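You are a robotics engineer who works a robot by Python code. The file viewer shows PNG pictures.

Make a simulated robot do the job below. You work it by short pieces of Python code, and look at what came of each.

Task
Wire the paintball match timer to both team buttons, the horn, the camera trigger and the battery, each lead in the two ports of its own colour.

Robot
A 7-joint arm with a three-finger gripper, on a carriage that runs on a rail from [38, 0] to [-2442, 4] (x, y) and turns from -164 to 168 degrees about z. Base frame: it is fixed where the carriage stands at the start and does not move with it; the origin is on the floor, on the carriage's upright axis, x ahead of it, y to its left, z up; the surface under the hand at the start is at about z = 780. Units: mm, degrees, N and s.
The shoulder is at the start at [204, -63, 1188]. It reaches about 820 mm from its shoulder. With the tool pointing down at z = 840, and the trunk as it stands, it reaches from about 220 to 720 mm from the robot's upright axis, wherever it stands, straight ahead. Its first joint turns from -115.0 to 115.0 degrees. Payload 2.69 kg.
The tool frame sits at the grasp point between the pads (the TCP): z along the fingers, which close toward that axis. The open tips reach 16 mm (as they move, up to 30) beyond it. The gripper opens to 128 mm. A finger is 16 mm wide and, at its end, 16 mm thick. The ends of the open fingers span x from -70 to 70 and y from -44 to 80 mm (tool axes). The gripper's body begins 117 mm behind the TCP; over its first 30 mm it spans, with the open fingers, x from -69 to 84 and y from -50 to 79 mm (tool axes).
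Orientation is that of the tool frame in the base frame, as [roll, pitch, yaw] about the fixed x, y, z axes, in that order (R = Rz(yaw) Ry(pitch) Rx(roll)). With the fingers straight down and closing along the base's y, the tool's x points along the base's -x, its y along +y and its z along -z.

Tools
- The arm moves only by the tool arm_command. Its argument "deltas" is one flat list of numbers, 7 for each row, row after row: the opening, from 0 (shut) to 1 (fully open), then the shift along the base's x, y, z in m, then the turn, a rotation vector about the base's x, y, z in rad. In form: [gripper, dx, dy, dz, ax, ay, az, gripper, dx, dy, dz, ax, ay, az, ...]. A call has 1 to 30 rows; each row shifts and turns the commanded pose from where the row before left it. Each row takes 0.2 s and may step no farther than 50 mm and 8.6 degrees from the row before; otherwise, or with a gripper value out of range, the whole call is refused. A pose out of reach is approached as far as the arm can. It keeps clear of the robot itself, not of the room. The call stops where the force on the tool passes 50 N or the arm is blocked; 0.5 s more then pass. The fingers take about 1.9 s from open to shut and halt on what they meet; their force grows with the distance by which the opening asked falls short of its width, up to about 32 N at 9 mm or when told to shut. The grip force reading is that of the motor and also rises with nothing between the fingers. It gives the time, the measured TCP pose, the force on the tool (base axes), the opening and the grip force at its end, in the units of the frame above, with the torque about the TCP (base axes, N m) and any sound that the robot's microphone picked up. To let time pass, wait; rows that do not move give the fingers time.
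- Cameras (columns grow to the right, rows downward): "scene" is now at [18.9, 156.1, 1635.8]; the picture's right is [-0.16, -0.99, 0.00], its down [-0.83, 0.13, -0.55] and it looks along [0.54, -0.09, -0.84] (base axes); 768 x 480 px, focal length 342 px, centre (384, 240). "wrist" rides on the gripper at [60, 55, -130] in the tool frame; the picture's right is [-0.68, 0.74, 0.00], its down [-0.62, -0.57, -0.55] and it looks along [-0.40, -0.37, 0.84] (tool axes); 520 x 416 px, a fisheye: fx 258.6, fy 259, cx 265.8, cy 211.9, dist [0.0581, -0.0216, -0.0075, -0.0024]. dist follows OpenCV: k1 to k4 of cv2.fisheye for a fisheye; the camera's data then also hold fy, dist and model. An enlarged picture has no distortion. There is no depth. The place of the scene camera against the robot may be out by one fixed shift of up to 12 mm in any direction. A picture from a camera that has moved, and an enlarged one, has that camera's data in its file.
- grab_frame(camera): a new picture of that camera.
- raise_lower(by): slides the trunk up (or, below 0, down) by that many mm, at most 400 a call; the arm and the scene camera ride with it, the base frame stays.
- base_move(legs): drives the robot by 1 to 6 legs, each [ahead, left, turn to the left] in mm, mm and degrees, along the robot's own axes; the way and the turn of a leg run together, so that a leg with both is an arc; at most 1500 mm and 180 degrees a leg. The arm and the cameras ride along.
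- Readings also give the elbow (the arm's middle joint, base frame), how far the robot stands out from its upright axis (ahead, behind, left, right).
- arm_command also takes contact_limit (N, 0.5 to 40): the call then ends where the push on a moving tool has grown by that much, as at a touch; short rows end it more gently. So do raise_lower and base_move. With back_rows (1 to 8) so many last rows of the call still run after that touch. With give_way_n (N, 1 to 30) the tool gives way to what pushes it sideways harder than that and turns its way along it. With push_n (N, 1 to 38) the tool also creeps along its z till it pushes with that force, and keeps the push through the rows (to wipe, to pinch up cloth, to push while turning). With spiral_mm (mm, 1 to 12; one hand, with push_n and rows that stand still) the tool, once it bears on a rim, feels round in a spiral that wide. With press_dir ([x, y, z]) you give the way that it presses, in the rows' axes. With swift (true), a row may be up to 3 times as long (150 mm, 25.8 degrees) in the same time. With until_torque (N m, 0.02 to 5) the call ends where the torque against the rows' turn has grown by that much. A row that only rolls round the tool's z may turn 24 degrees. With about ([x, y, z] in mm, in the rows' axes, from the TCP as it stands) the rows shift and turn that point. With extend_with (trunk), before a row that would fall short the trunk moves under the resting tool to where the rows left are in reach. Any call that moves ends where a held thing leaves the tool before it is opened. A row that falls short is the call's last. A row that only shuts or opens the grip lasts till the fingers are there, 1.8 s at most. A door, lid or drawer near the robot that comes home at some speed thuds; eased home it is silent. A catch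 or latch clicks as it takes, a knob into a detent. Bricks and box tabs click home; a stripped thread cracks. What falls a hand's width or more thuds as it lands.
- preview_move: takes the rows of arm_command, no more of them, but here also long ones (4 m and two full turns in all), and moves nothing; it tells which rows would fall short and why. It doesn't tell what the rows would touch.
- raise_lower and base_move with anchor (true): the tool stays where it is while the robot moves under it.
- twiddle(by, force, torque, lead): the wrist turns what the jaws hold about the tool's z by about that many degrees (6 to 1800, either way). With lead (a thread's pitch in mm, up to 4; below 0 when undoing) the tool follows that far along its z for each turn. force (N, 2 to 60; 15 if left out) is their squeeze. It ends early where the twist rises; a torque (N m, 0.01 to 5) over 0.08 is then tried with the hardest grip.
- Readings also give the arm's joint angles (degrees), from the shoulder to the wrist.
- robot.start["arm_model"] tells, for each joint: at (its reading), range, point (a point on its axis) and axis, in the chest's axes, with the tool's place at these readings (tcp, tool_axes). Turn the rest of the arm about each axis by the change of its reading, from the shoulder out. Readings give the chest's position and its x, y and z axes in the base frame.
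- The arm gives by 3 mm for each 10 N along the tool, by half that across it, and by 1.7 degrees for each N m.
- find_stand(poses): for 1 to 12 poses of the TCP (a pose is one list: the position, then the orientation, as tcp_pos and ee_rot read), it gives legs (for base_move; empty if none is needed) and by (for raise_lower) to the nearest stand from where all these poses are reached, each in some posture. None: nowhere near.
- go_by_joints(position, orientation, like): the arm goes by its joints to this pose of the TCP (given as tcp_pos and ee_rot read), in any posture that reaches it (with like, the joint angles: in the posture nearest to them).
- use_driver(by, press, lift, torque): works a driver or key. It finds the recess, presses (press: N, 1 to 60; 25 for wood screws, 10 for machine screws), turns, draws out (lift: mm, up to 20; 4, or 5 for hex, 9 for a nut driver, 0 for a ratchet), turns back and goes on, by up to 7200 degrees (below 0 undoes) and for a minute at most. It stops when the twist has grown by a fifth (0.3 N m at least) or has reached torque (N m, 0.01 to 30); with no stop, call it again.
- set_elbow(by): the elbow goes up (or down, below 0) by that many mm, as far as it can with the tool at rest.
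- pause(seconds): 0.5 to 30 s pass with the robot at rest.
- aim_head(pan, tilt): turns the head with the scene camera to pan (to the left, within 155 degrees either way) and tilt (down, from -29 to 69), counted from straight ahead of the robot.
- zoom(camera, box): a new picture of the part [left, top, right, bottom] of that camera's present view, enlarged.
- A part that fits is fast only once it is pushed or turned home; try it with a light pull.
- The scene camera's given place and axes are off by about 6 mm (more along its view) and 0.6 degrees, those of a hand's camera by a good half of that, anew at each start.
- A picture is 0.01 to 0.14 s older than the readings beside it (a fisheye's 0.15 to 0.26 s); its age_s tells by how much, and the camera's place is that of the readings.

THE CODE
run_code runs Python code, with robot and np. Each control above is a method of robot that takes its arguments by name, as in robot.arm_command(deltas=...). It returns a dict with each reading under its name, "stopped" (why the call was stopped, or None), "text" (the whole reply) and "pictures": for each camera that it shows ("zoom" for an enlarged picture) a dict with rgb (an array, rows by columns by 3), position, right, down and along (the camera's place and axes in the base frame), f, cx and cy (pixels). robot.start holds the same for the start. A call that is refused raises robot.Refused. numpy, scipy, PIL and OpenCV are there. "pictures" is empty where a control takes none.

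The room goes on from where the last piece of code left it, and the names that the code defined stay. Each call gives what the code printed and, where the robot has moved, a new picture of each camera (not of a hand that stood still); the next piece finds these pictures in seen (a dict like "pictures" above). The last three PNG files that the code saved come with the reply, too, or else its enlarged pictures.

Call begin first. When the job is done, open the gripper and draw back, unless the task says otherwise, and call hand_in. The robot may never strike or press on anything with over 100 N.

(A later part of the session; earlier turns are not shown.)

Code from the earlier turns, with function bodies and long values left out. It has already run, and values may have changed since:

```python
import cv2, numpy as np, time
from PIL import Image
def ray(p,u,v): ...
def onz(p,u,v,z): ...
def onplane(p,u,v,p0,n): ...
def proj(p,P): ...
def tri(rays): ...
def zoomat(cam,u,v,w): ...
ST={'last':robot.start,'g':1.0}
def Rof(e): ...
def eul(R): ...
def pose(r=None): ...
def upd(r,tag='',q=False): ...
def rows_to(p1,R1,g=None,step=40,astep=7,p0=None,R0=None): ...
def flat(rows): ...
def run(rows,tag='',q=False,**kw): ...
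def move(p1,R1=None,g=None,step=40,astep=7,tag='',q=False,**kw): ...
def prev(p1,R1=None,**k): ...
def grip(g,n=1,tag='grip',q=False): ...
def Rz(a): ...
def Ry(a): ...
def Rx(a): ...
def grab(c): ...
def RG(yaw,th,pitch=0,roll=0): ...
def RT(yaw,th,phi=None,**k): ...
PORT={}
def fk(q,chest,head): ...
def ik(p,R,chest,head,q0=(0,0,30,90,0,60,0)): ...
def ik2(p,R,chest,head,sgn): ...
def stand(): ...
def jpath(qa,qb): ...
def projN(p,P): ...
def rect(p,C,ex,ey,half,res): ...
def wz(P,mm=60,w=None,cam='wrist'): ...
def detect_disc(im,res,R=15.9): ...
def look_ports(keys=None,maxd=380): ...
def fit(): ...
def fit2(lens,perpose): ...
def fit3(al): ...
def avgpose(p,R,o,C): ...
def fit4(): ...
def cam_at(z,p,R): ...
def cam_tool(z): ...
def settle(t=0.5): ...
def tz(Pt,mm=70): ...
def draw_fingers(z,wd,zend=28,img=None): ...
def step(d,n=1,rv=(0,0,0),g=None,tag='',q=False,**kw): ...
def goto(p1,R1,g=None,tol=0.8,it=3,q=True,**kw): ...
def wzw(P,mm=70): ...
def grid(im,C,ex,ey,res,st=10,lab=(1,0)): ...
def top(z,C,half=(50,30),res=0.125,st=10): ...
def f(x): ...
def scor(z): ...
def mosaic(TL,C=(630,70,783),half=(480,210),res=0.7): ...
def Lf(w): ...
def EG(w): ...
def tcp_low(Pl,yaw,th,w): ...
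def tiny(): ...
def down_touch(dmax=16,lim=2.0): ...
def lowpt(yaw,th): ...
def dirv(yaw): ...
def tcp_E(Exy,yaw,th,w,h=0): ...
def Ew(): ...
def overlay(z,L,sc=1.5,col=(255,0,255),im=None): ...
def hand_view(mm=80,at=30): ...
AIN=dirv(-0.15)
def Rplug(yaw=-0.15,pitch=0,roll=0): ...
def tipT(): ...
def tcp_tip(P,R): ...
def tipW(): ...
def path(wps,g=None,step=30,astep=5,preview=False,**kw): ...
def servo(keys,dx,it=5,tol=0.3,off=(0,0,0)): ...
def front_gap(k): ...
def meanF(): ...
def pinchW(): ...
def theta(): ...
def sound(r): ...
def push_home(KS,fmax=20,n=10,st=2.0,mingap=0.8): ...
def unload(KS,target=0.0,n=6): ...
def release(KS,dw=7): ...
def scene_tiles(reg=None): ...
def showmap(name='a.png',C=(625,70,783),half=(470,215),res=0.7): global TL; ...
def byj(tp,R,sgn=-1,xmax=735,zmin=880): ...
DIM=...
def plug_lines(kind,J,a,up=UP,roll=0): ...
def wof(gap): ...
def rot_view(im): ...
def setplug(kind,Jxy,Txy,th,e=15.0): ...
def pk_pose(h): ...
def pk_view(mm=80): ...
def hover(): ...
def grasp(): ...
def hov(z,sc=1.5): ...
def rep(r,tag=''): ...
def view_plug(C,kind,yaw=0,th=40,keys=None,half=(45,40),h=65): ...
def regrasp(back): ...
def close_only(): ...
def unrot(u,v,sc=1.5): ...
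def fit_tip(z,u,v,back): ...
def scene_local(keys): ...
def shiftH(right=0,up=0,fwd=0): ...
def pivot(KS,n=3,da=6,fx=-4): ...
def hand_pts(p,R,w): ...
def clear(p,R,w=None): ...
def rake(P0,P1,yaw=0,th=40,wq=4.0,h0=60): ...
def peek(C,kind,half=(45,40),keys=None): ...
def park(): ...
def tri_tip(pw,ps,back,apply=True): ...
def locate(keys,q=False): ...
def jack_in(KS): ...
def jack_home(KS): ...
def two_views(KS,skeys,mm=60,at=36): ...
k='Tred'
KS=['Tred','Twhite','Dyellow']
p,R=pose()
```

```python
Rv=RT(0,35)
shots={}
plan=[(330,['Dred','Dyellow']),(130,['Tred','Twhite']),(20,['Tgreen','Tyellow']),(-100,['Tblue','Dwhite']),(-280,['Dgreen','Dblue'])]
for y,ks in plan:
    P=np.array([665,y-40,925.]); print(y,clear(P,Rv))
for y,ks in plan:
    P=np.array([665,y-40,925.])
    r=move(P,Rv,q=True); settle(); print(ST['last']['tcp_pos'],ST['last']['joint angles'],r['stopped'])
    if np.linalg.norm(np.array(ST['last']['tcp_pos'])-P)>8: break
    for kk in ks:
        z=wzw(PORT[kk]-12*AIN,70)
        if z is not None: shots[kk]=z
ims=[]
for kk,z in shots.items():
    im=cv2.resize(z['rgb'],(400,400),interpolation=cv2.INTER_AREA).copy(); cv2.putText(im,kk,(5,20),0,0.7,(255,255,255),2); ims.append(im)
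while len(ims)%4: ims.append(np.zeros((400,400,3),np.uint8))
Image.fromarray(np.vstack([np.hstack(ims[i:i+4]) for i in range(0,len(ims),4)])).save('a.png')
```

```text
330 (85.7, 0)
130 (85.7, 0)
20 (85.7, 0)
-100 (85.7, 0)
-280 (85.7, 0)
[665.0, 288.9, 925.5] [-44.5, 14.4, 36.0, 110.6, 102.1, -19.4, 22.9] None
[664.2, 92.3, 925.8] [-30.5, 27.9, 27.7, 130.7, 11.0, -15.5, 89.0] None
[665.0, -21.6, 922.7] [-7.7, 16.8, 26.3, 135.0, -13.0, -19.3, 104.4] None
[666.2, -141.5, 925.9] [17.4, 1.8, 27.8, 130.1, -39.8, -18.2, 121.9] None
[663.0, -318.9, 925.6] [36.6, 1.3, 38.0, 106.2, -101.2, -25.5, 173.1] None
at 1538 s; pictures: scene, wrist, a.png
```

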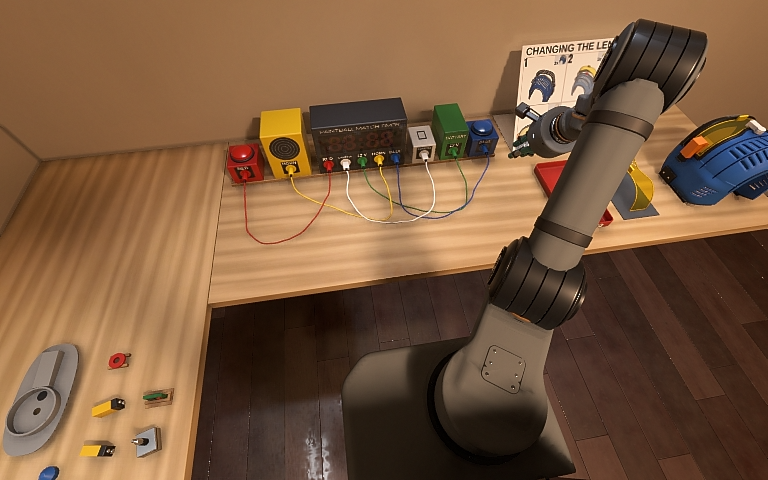

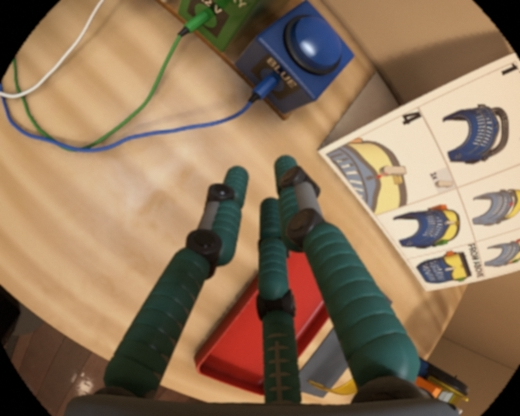

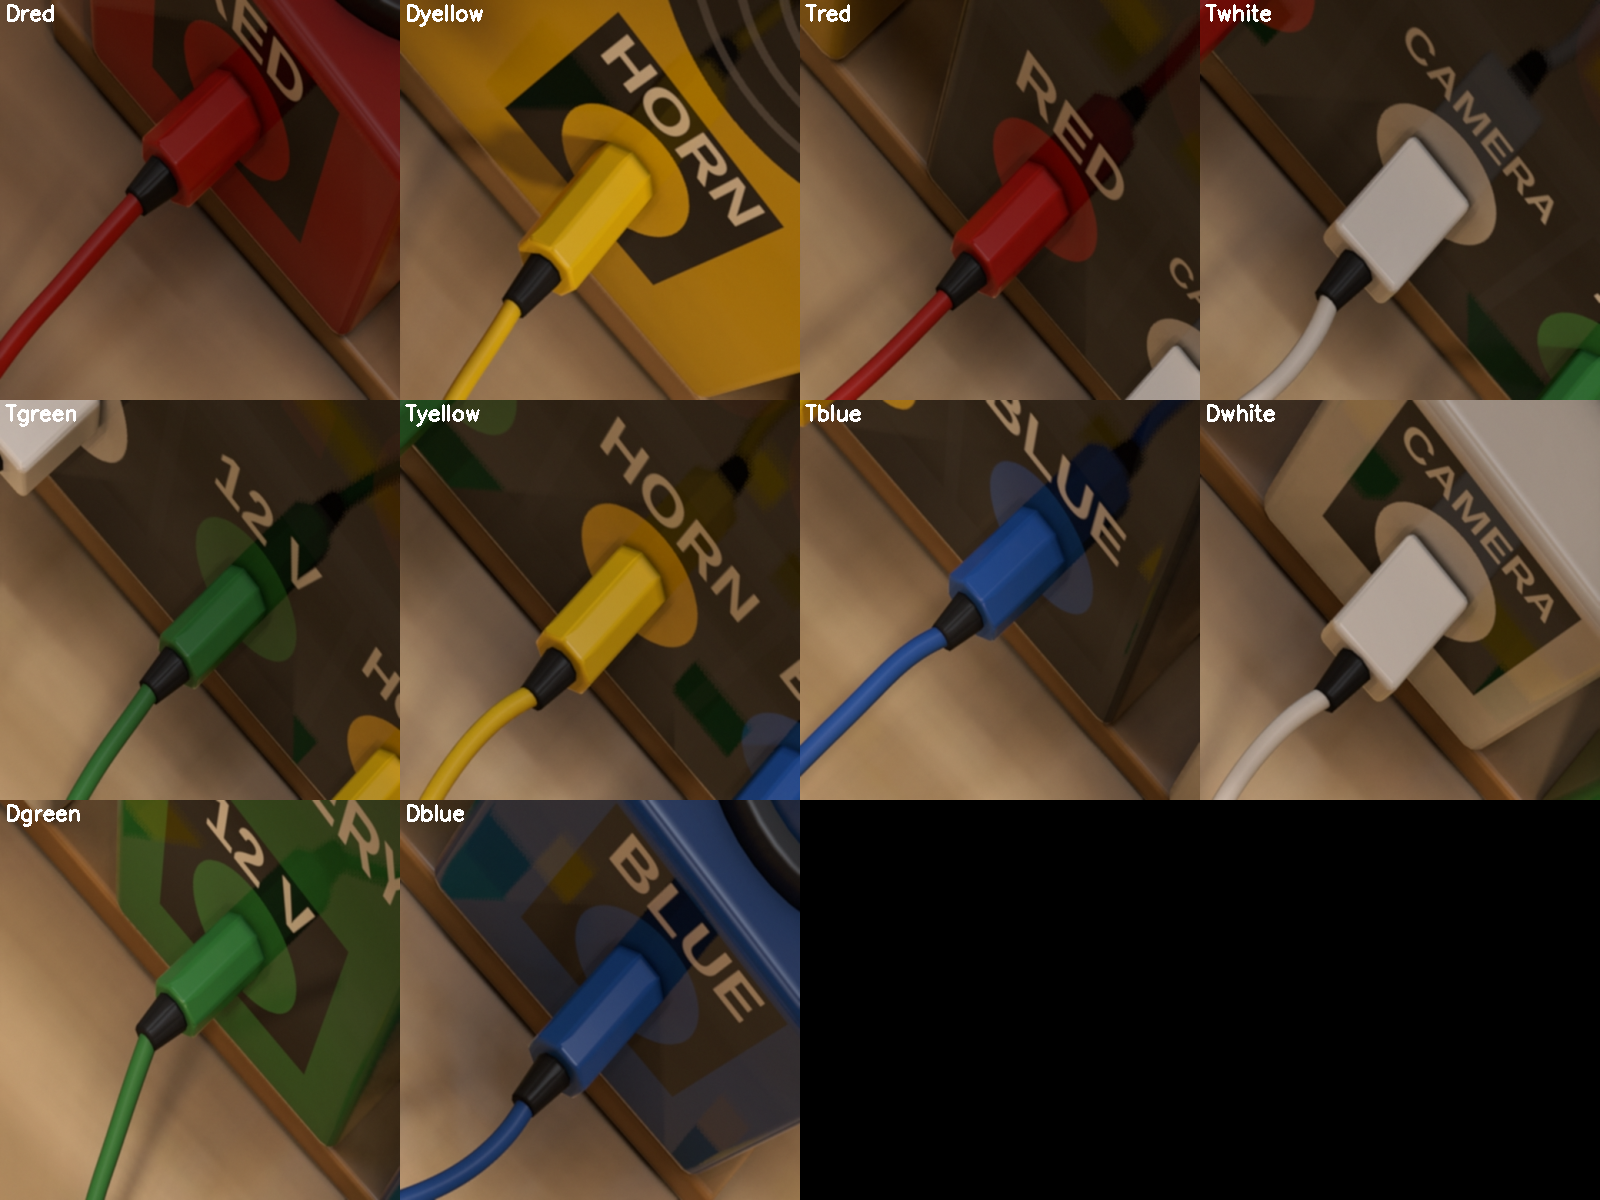

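```python
print(DIM)
r=move([580,-330,990],RT(0,40),q=True); print(r['stopped'],r['tcp_pos'])
grip(1.0,3,q=True); r=robot.pause(seconds=2); print(r['text'])
s=grab('scene'); s0=robot.start['pictures']['scene']
print(s0['position'],s0['along'],s['position'],s['along'])
Image.fromarray(np.vstack([s0['rgb'],s['rgb']])).save('b.png')
z=zoomat('scene',365,175,320); Image.fromarray(z['rgb']).save('c.png')
kinds={'red':'jack','yellow':'jack','blue':'jack'}
others=[x for x in DIM if x!='jack']; print(others)
```

```text
{'jack': {'W': 13, 'pin': 29.5, 'rp': 3.175, 'h': 6.0}, 'barrel': {'W': 11, 'pin': 9.5, 'rp': 2.75, 'h': 5.5}, 'usb': {'W': 16, 'pin': 9, 'rp': 6, 'h': 4.4}}
None [583.1, -332.1, 993.1]
time_s: 1543.1
tcp_pos: [581.1, -331.8, 991.4]
ee_rot: [140.1, 0.0, 90.1]
ft_force: [0.5, -0.3, -0.3]
mean force: [0.04, 0.07, -0.11]
ft_torque: [0.0, 0.03, 0.01]
gripper_width: 128.2
grip_force: 0.0
joint angles: [43.3, 4.9, 21.1, 122.8, -93.8, -34.1, 162.3]
elbow: [293.5, -208.9, 1373.1]
trunk travel left (down, up): [-736.0, 254.0]
robot x, y, heading: [26.3, 0.9, 0.2]
stands out: [627.0, 2679.0, 225.0, 412.0]
chest position: [27.5, 0.3, 1118.9]
chest axes: [[1.0, 0.0001, 0.0], [-0.0001, 1.0, 0.0], [0.0, 0.0, 1.0]]
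head pan, tilt: [-9.1, 56.9]
[  18.9  156.1 1635.8] [ 0.54 -0.09 -0.84] [  45.3  156.2 1546.7] [ 0.54 -0.09 -0.84]
['barrel', 'usb']
at 1543 s; pictures: scene, wrist, b.png, c.png
```

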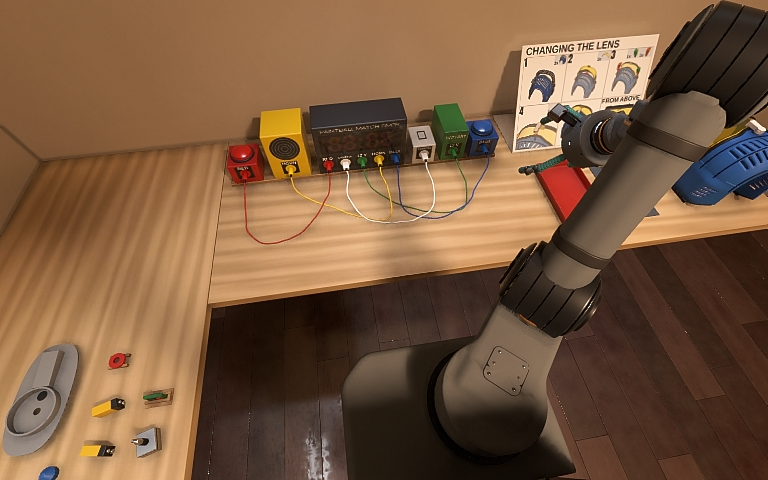

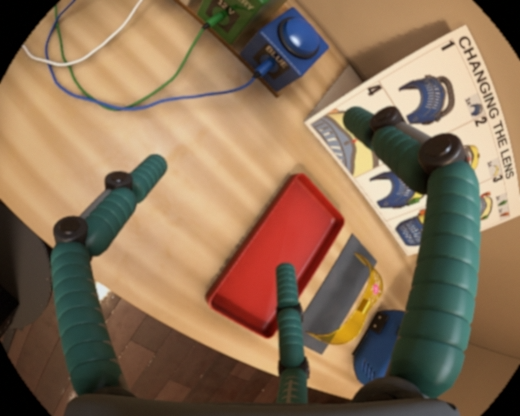

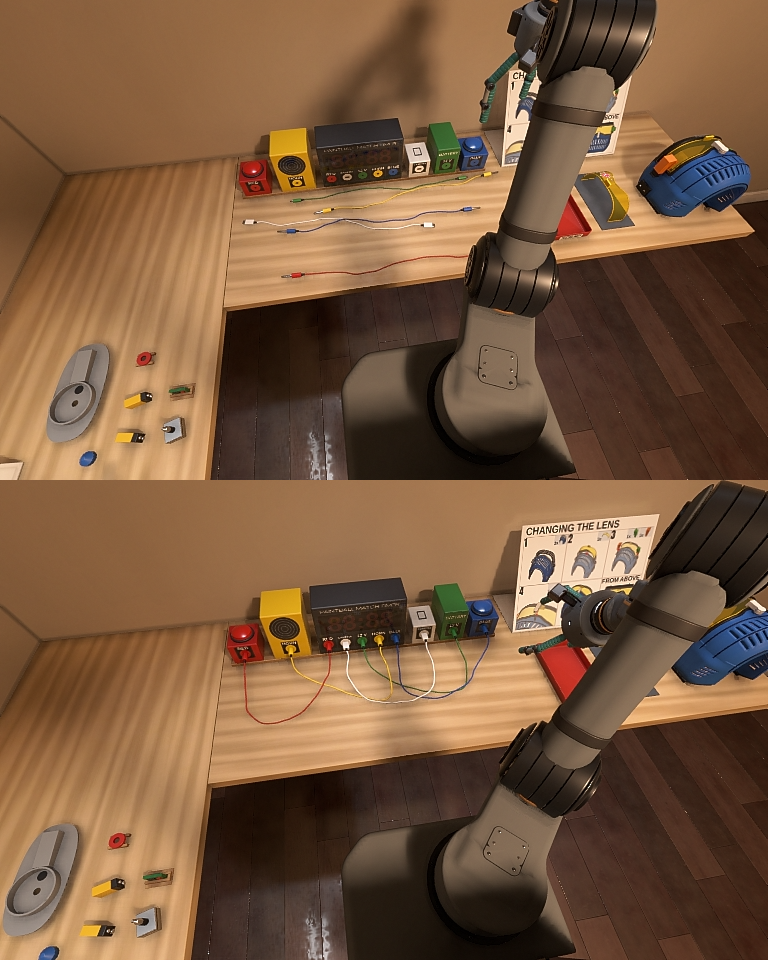

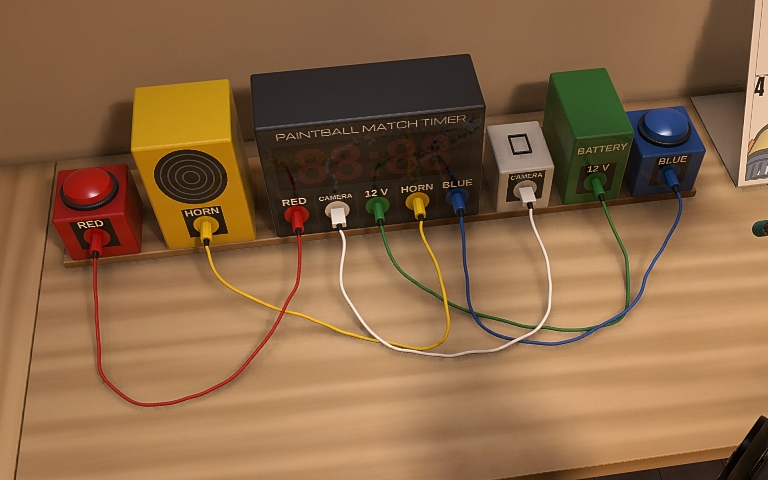

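```python
kinds={'red':'jack','yellow':'jack','blue':'jack','green':'barrel','white':'usb'}
ims=[]
for kk,z in shots.items():
    im0=rect(z,PORT[kk],[0,-1,0],[0,0,-1],22,0.15);c,rad,ql=detect_disc(im0,0.15,15.0)
    P=PORT[kk]+(np.array([0,-c[0],-c[1]]) if ql>0.5 and np.linalg.norm(c)<4 else 0)
    print(kk,np.round(c,1),round(rad,2),round(ql,2))
    im=overlay(z,plug_lines(kinds[kk[1:]],P-AIN*36,AIN),sc=1.0)
    h,w=im.shape[:2]; im=cv2.resize(im[int(h*.15):int(h*.9),int(w*.12):int(w*.87)],(400,400),interpolation=cv2.INTER_AREA).copy(); cv2.putText(im,kk,(5,20),0,0.7,(255,255,255),2); ims.append(im)
while len(ims)%4: ims.append(np.zeros((400,400,3),np.uint8))
Image.fromarray(np.vstack([np.hstack(ims[i:i+4]) for i in range(0,len(ims),4)])).save('a.png')
```

```text
Dred [-0.8  2.4] 15.21 0.87
Dyellow [-0.1  2.5] 15.2 0.88
Tred [-0.2  1.2] 15.05 0.87
Twhite [-0.2  1.2] 15.07 0.84
Tgreen [-0.5  0.4] 15.06 0.88
Tyellow [-0.6  0.5] 15.07 0.87
Tblue [-0.7  1.6] 15.13 0.85
Dwhite [-0.4  1.3] 15.07 0.87
Dgreen [0.4 1.5] 15.16 0.88
Dblue [0.9 1.5] 15.12 0.85
at 1543 s; pictures: a.png
```

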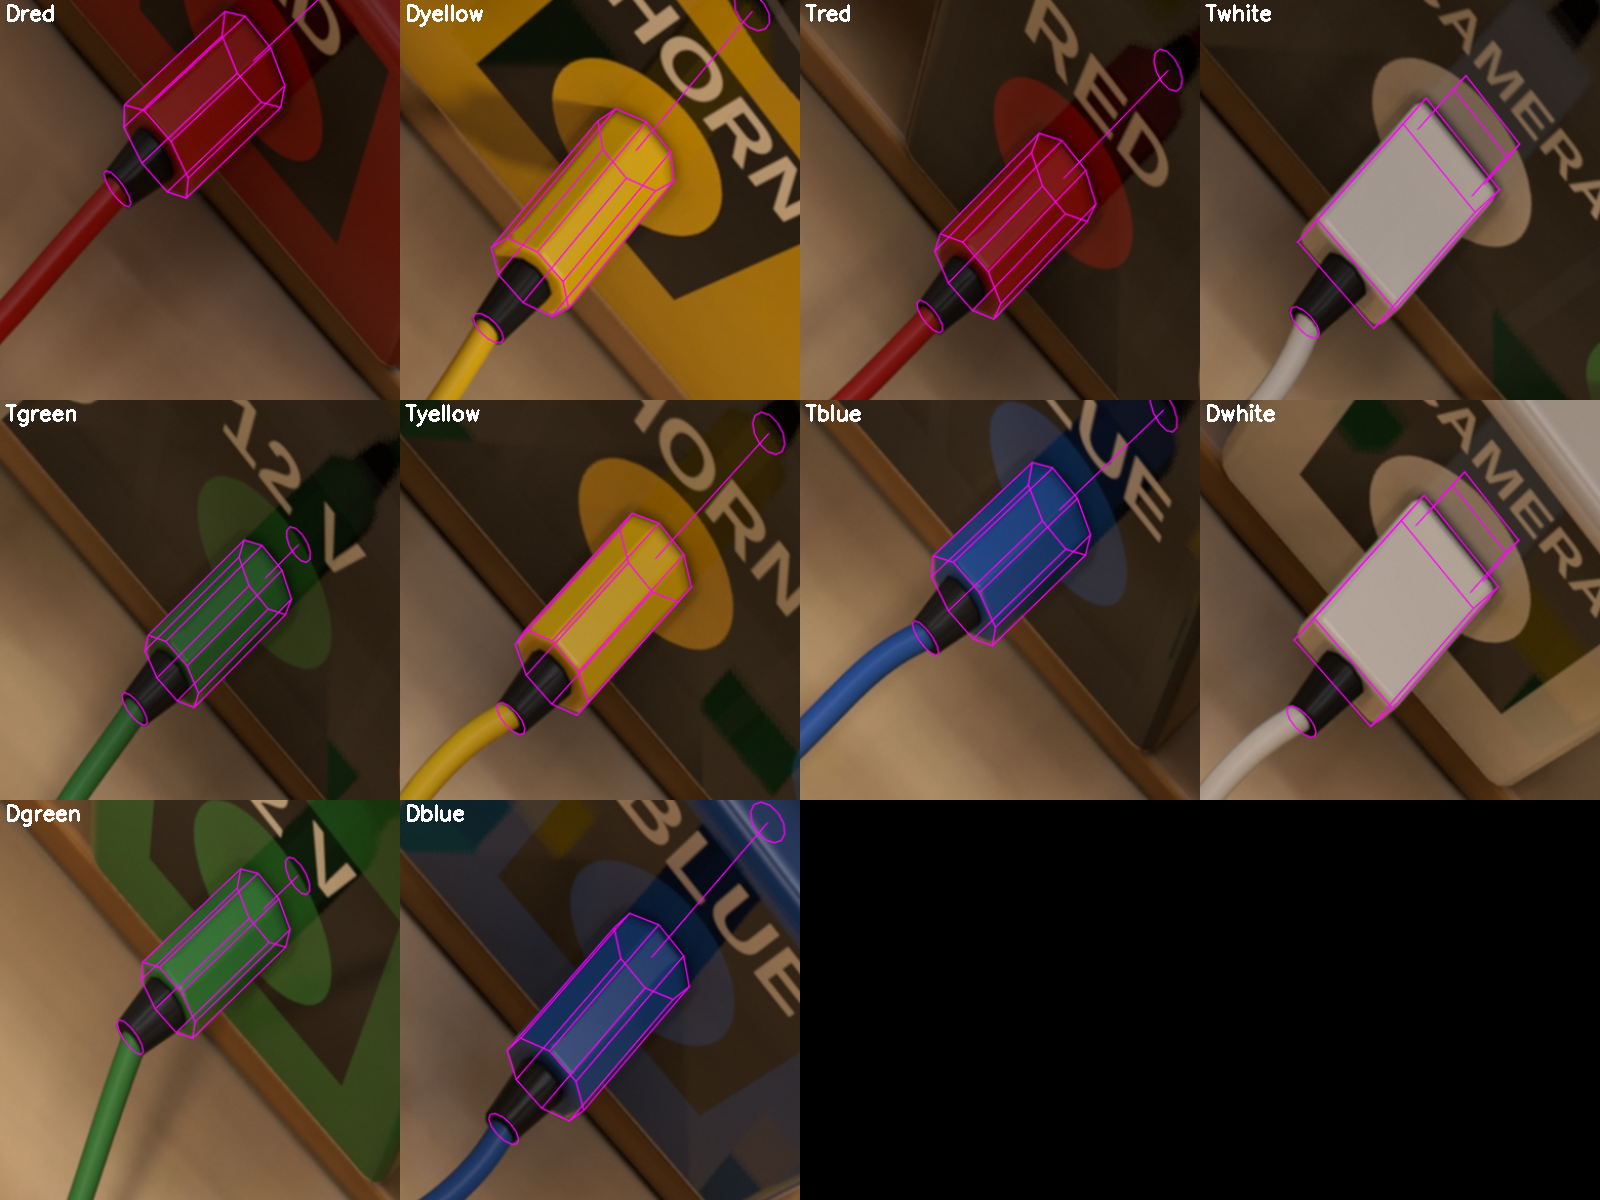

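Request:
hand_in()

```text
Handed in.
```

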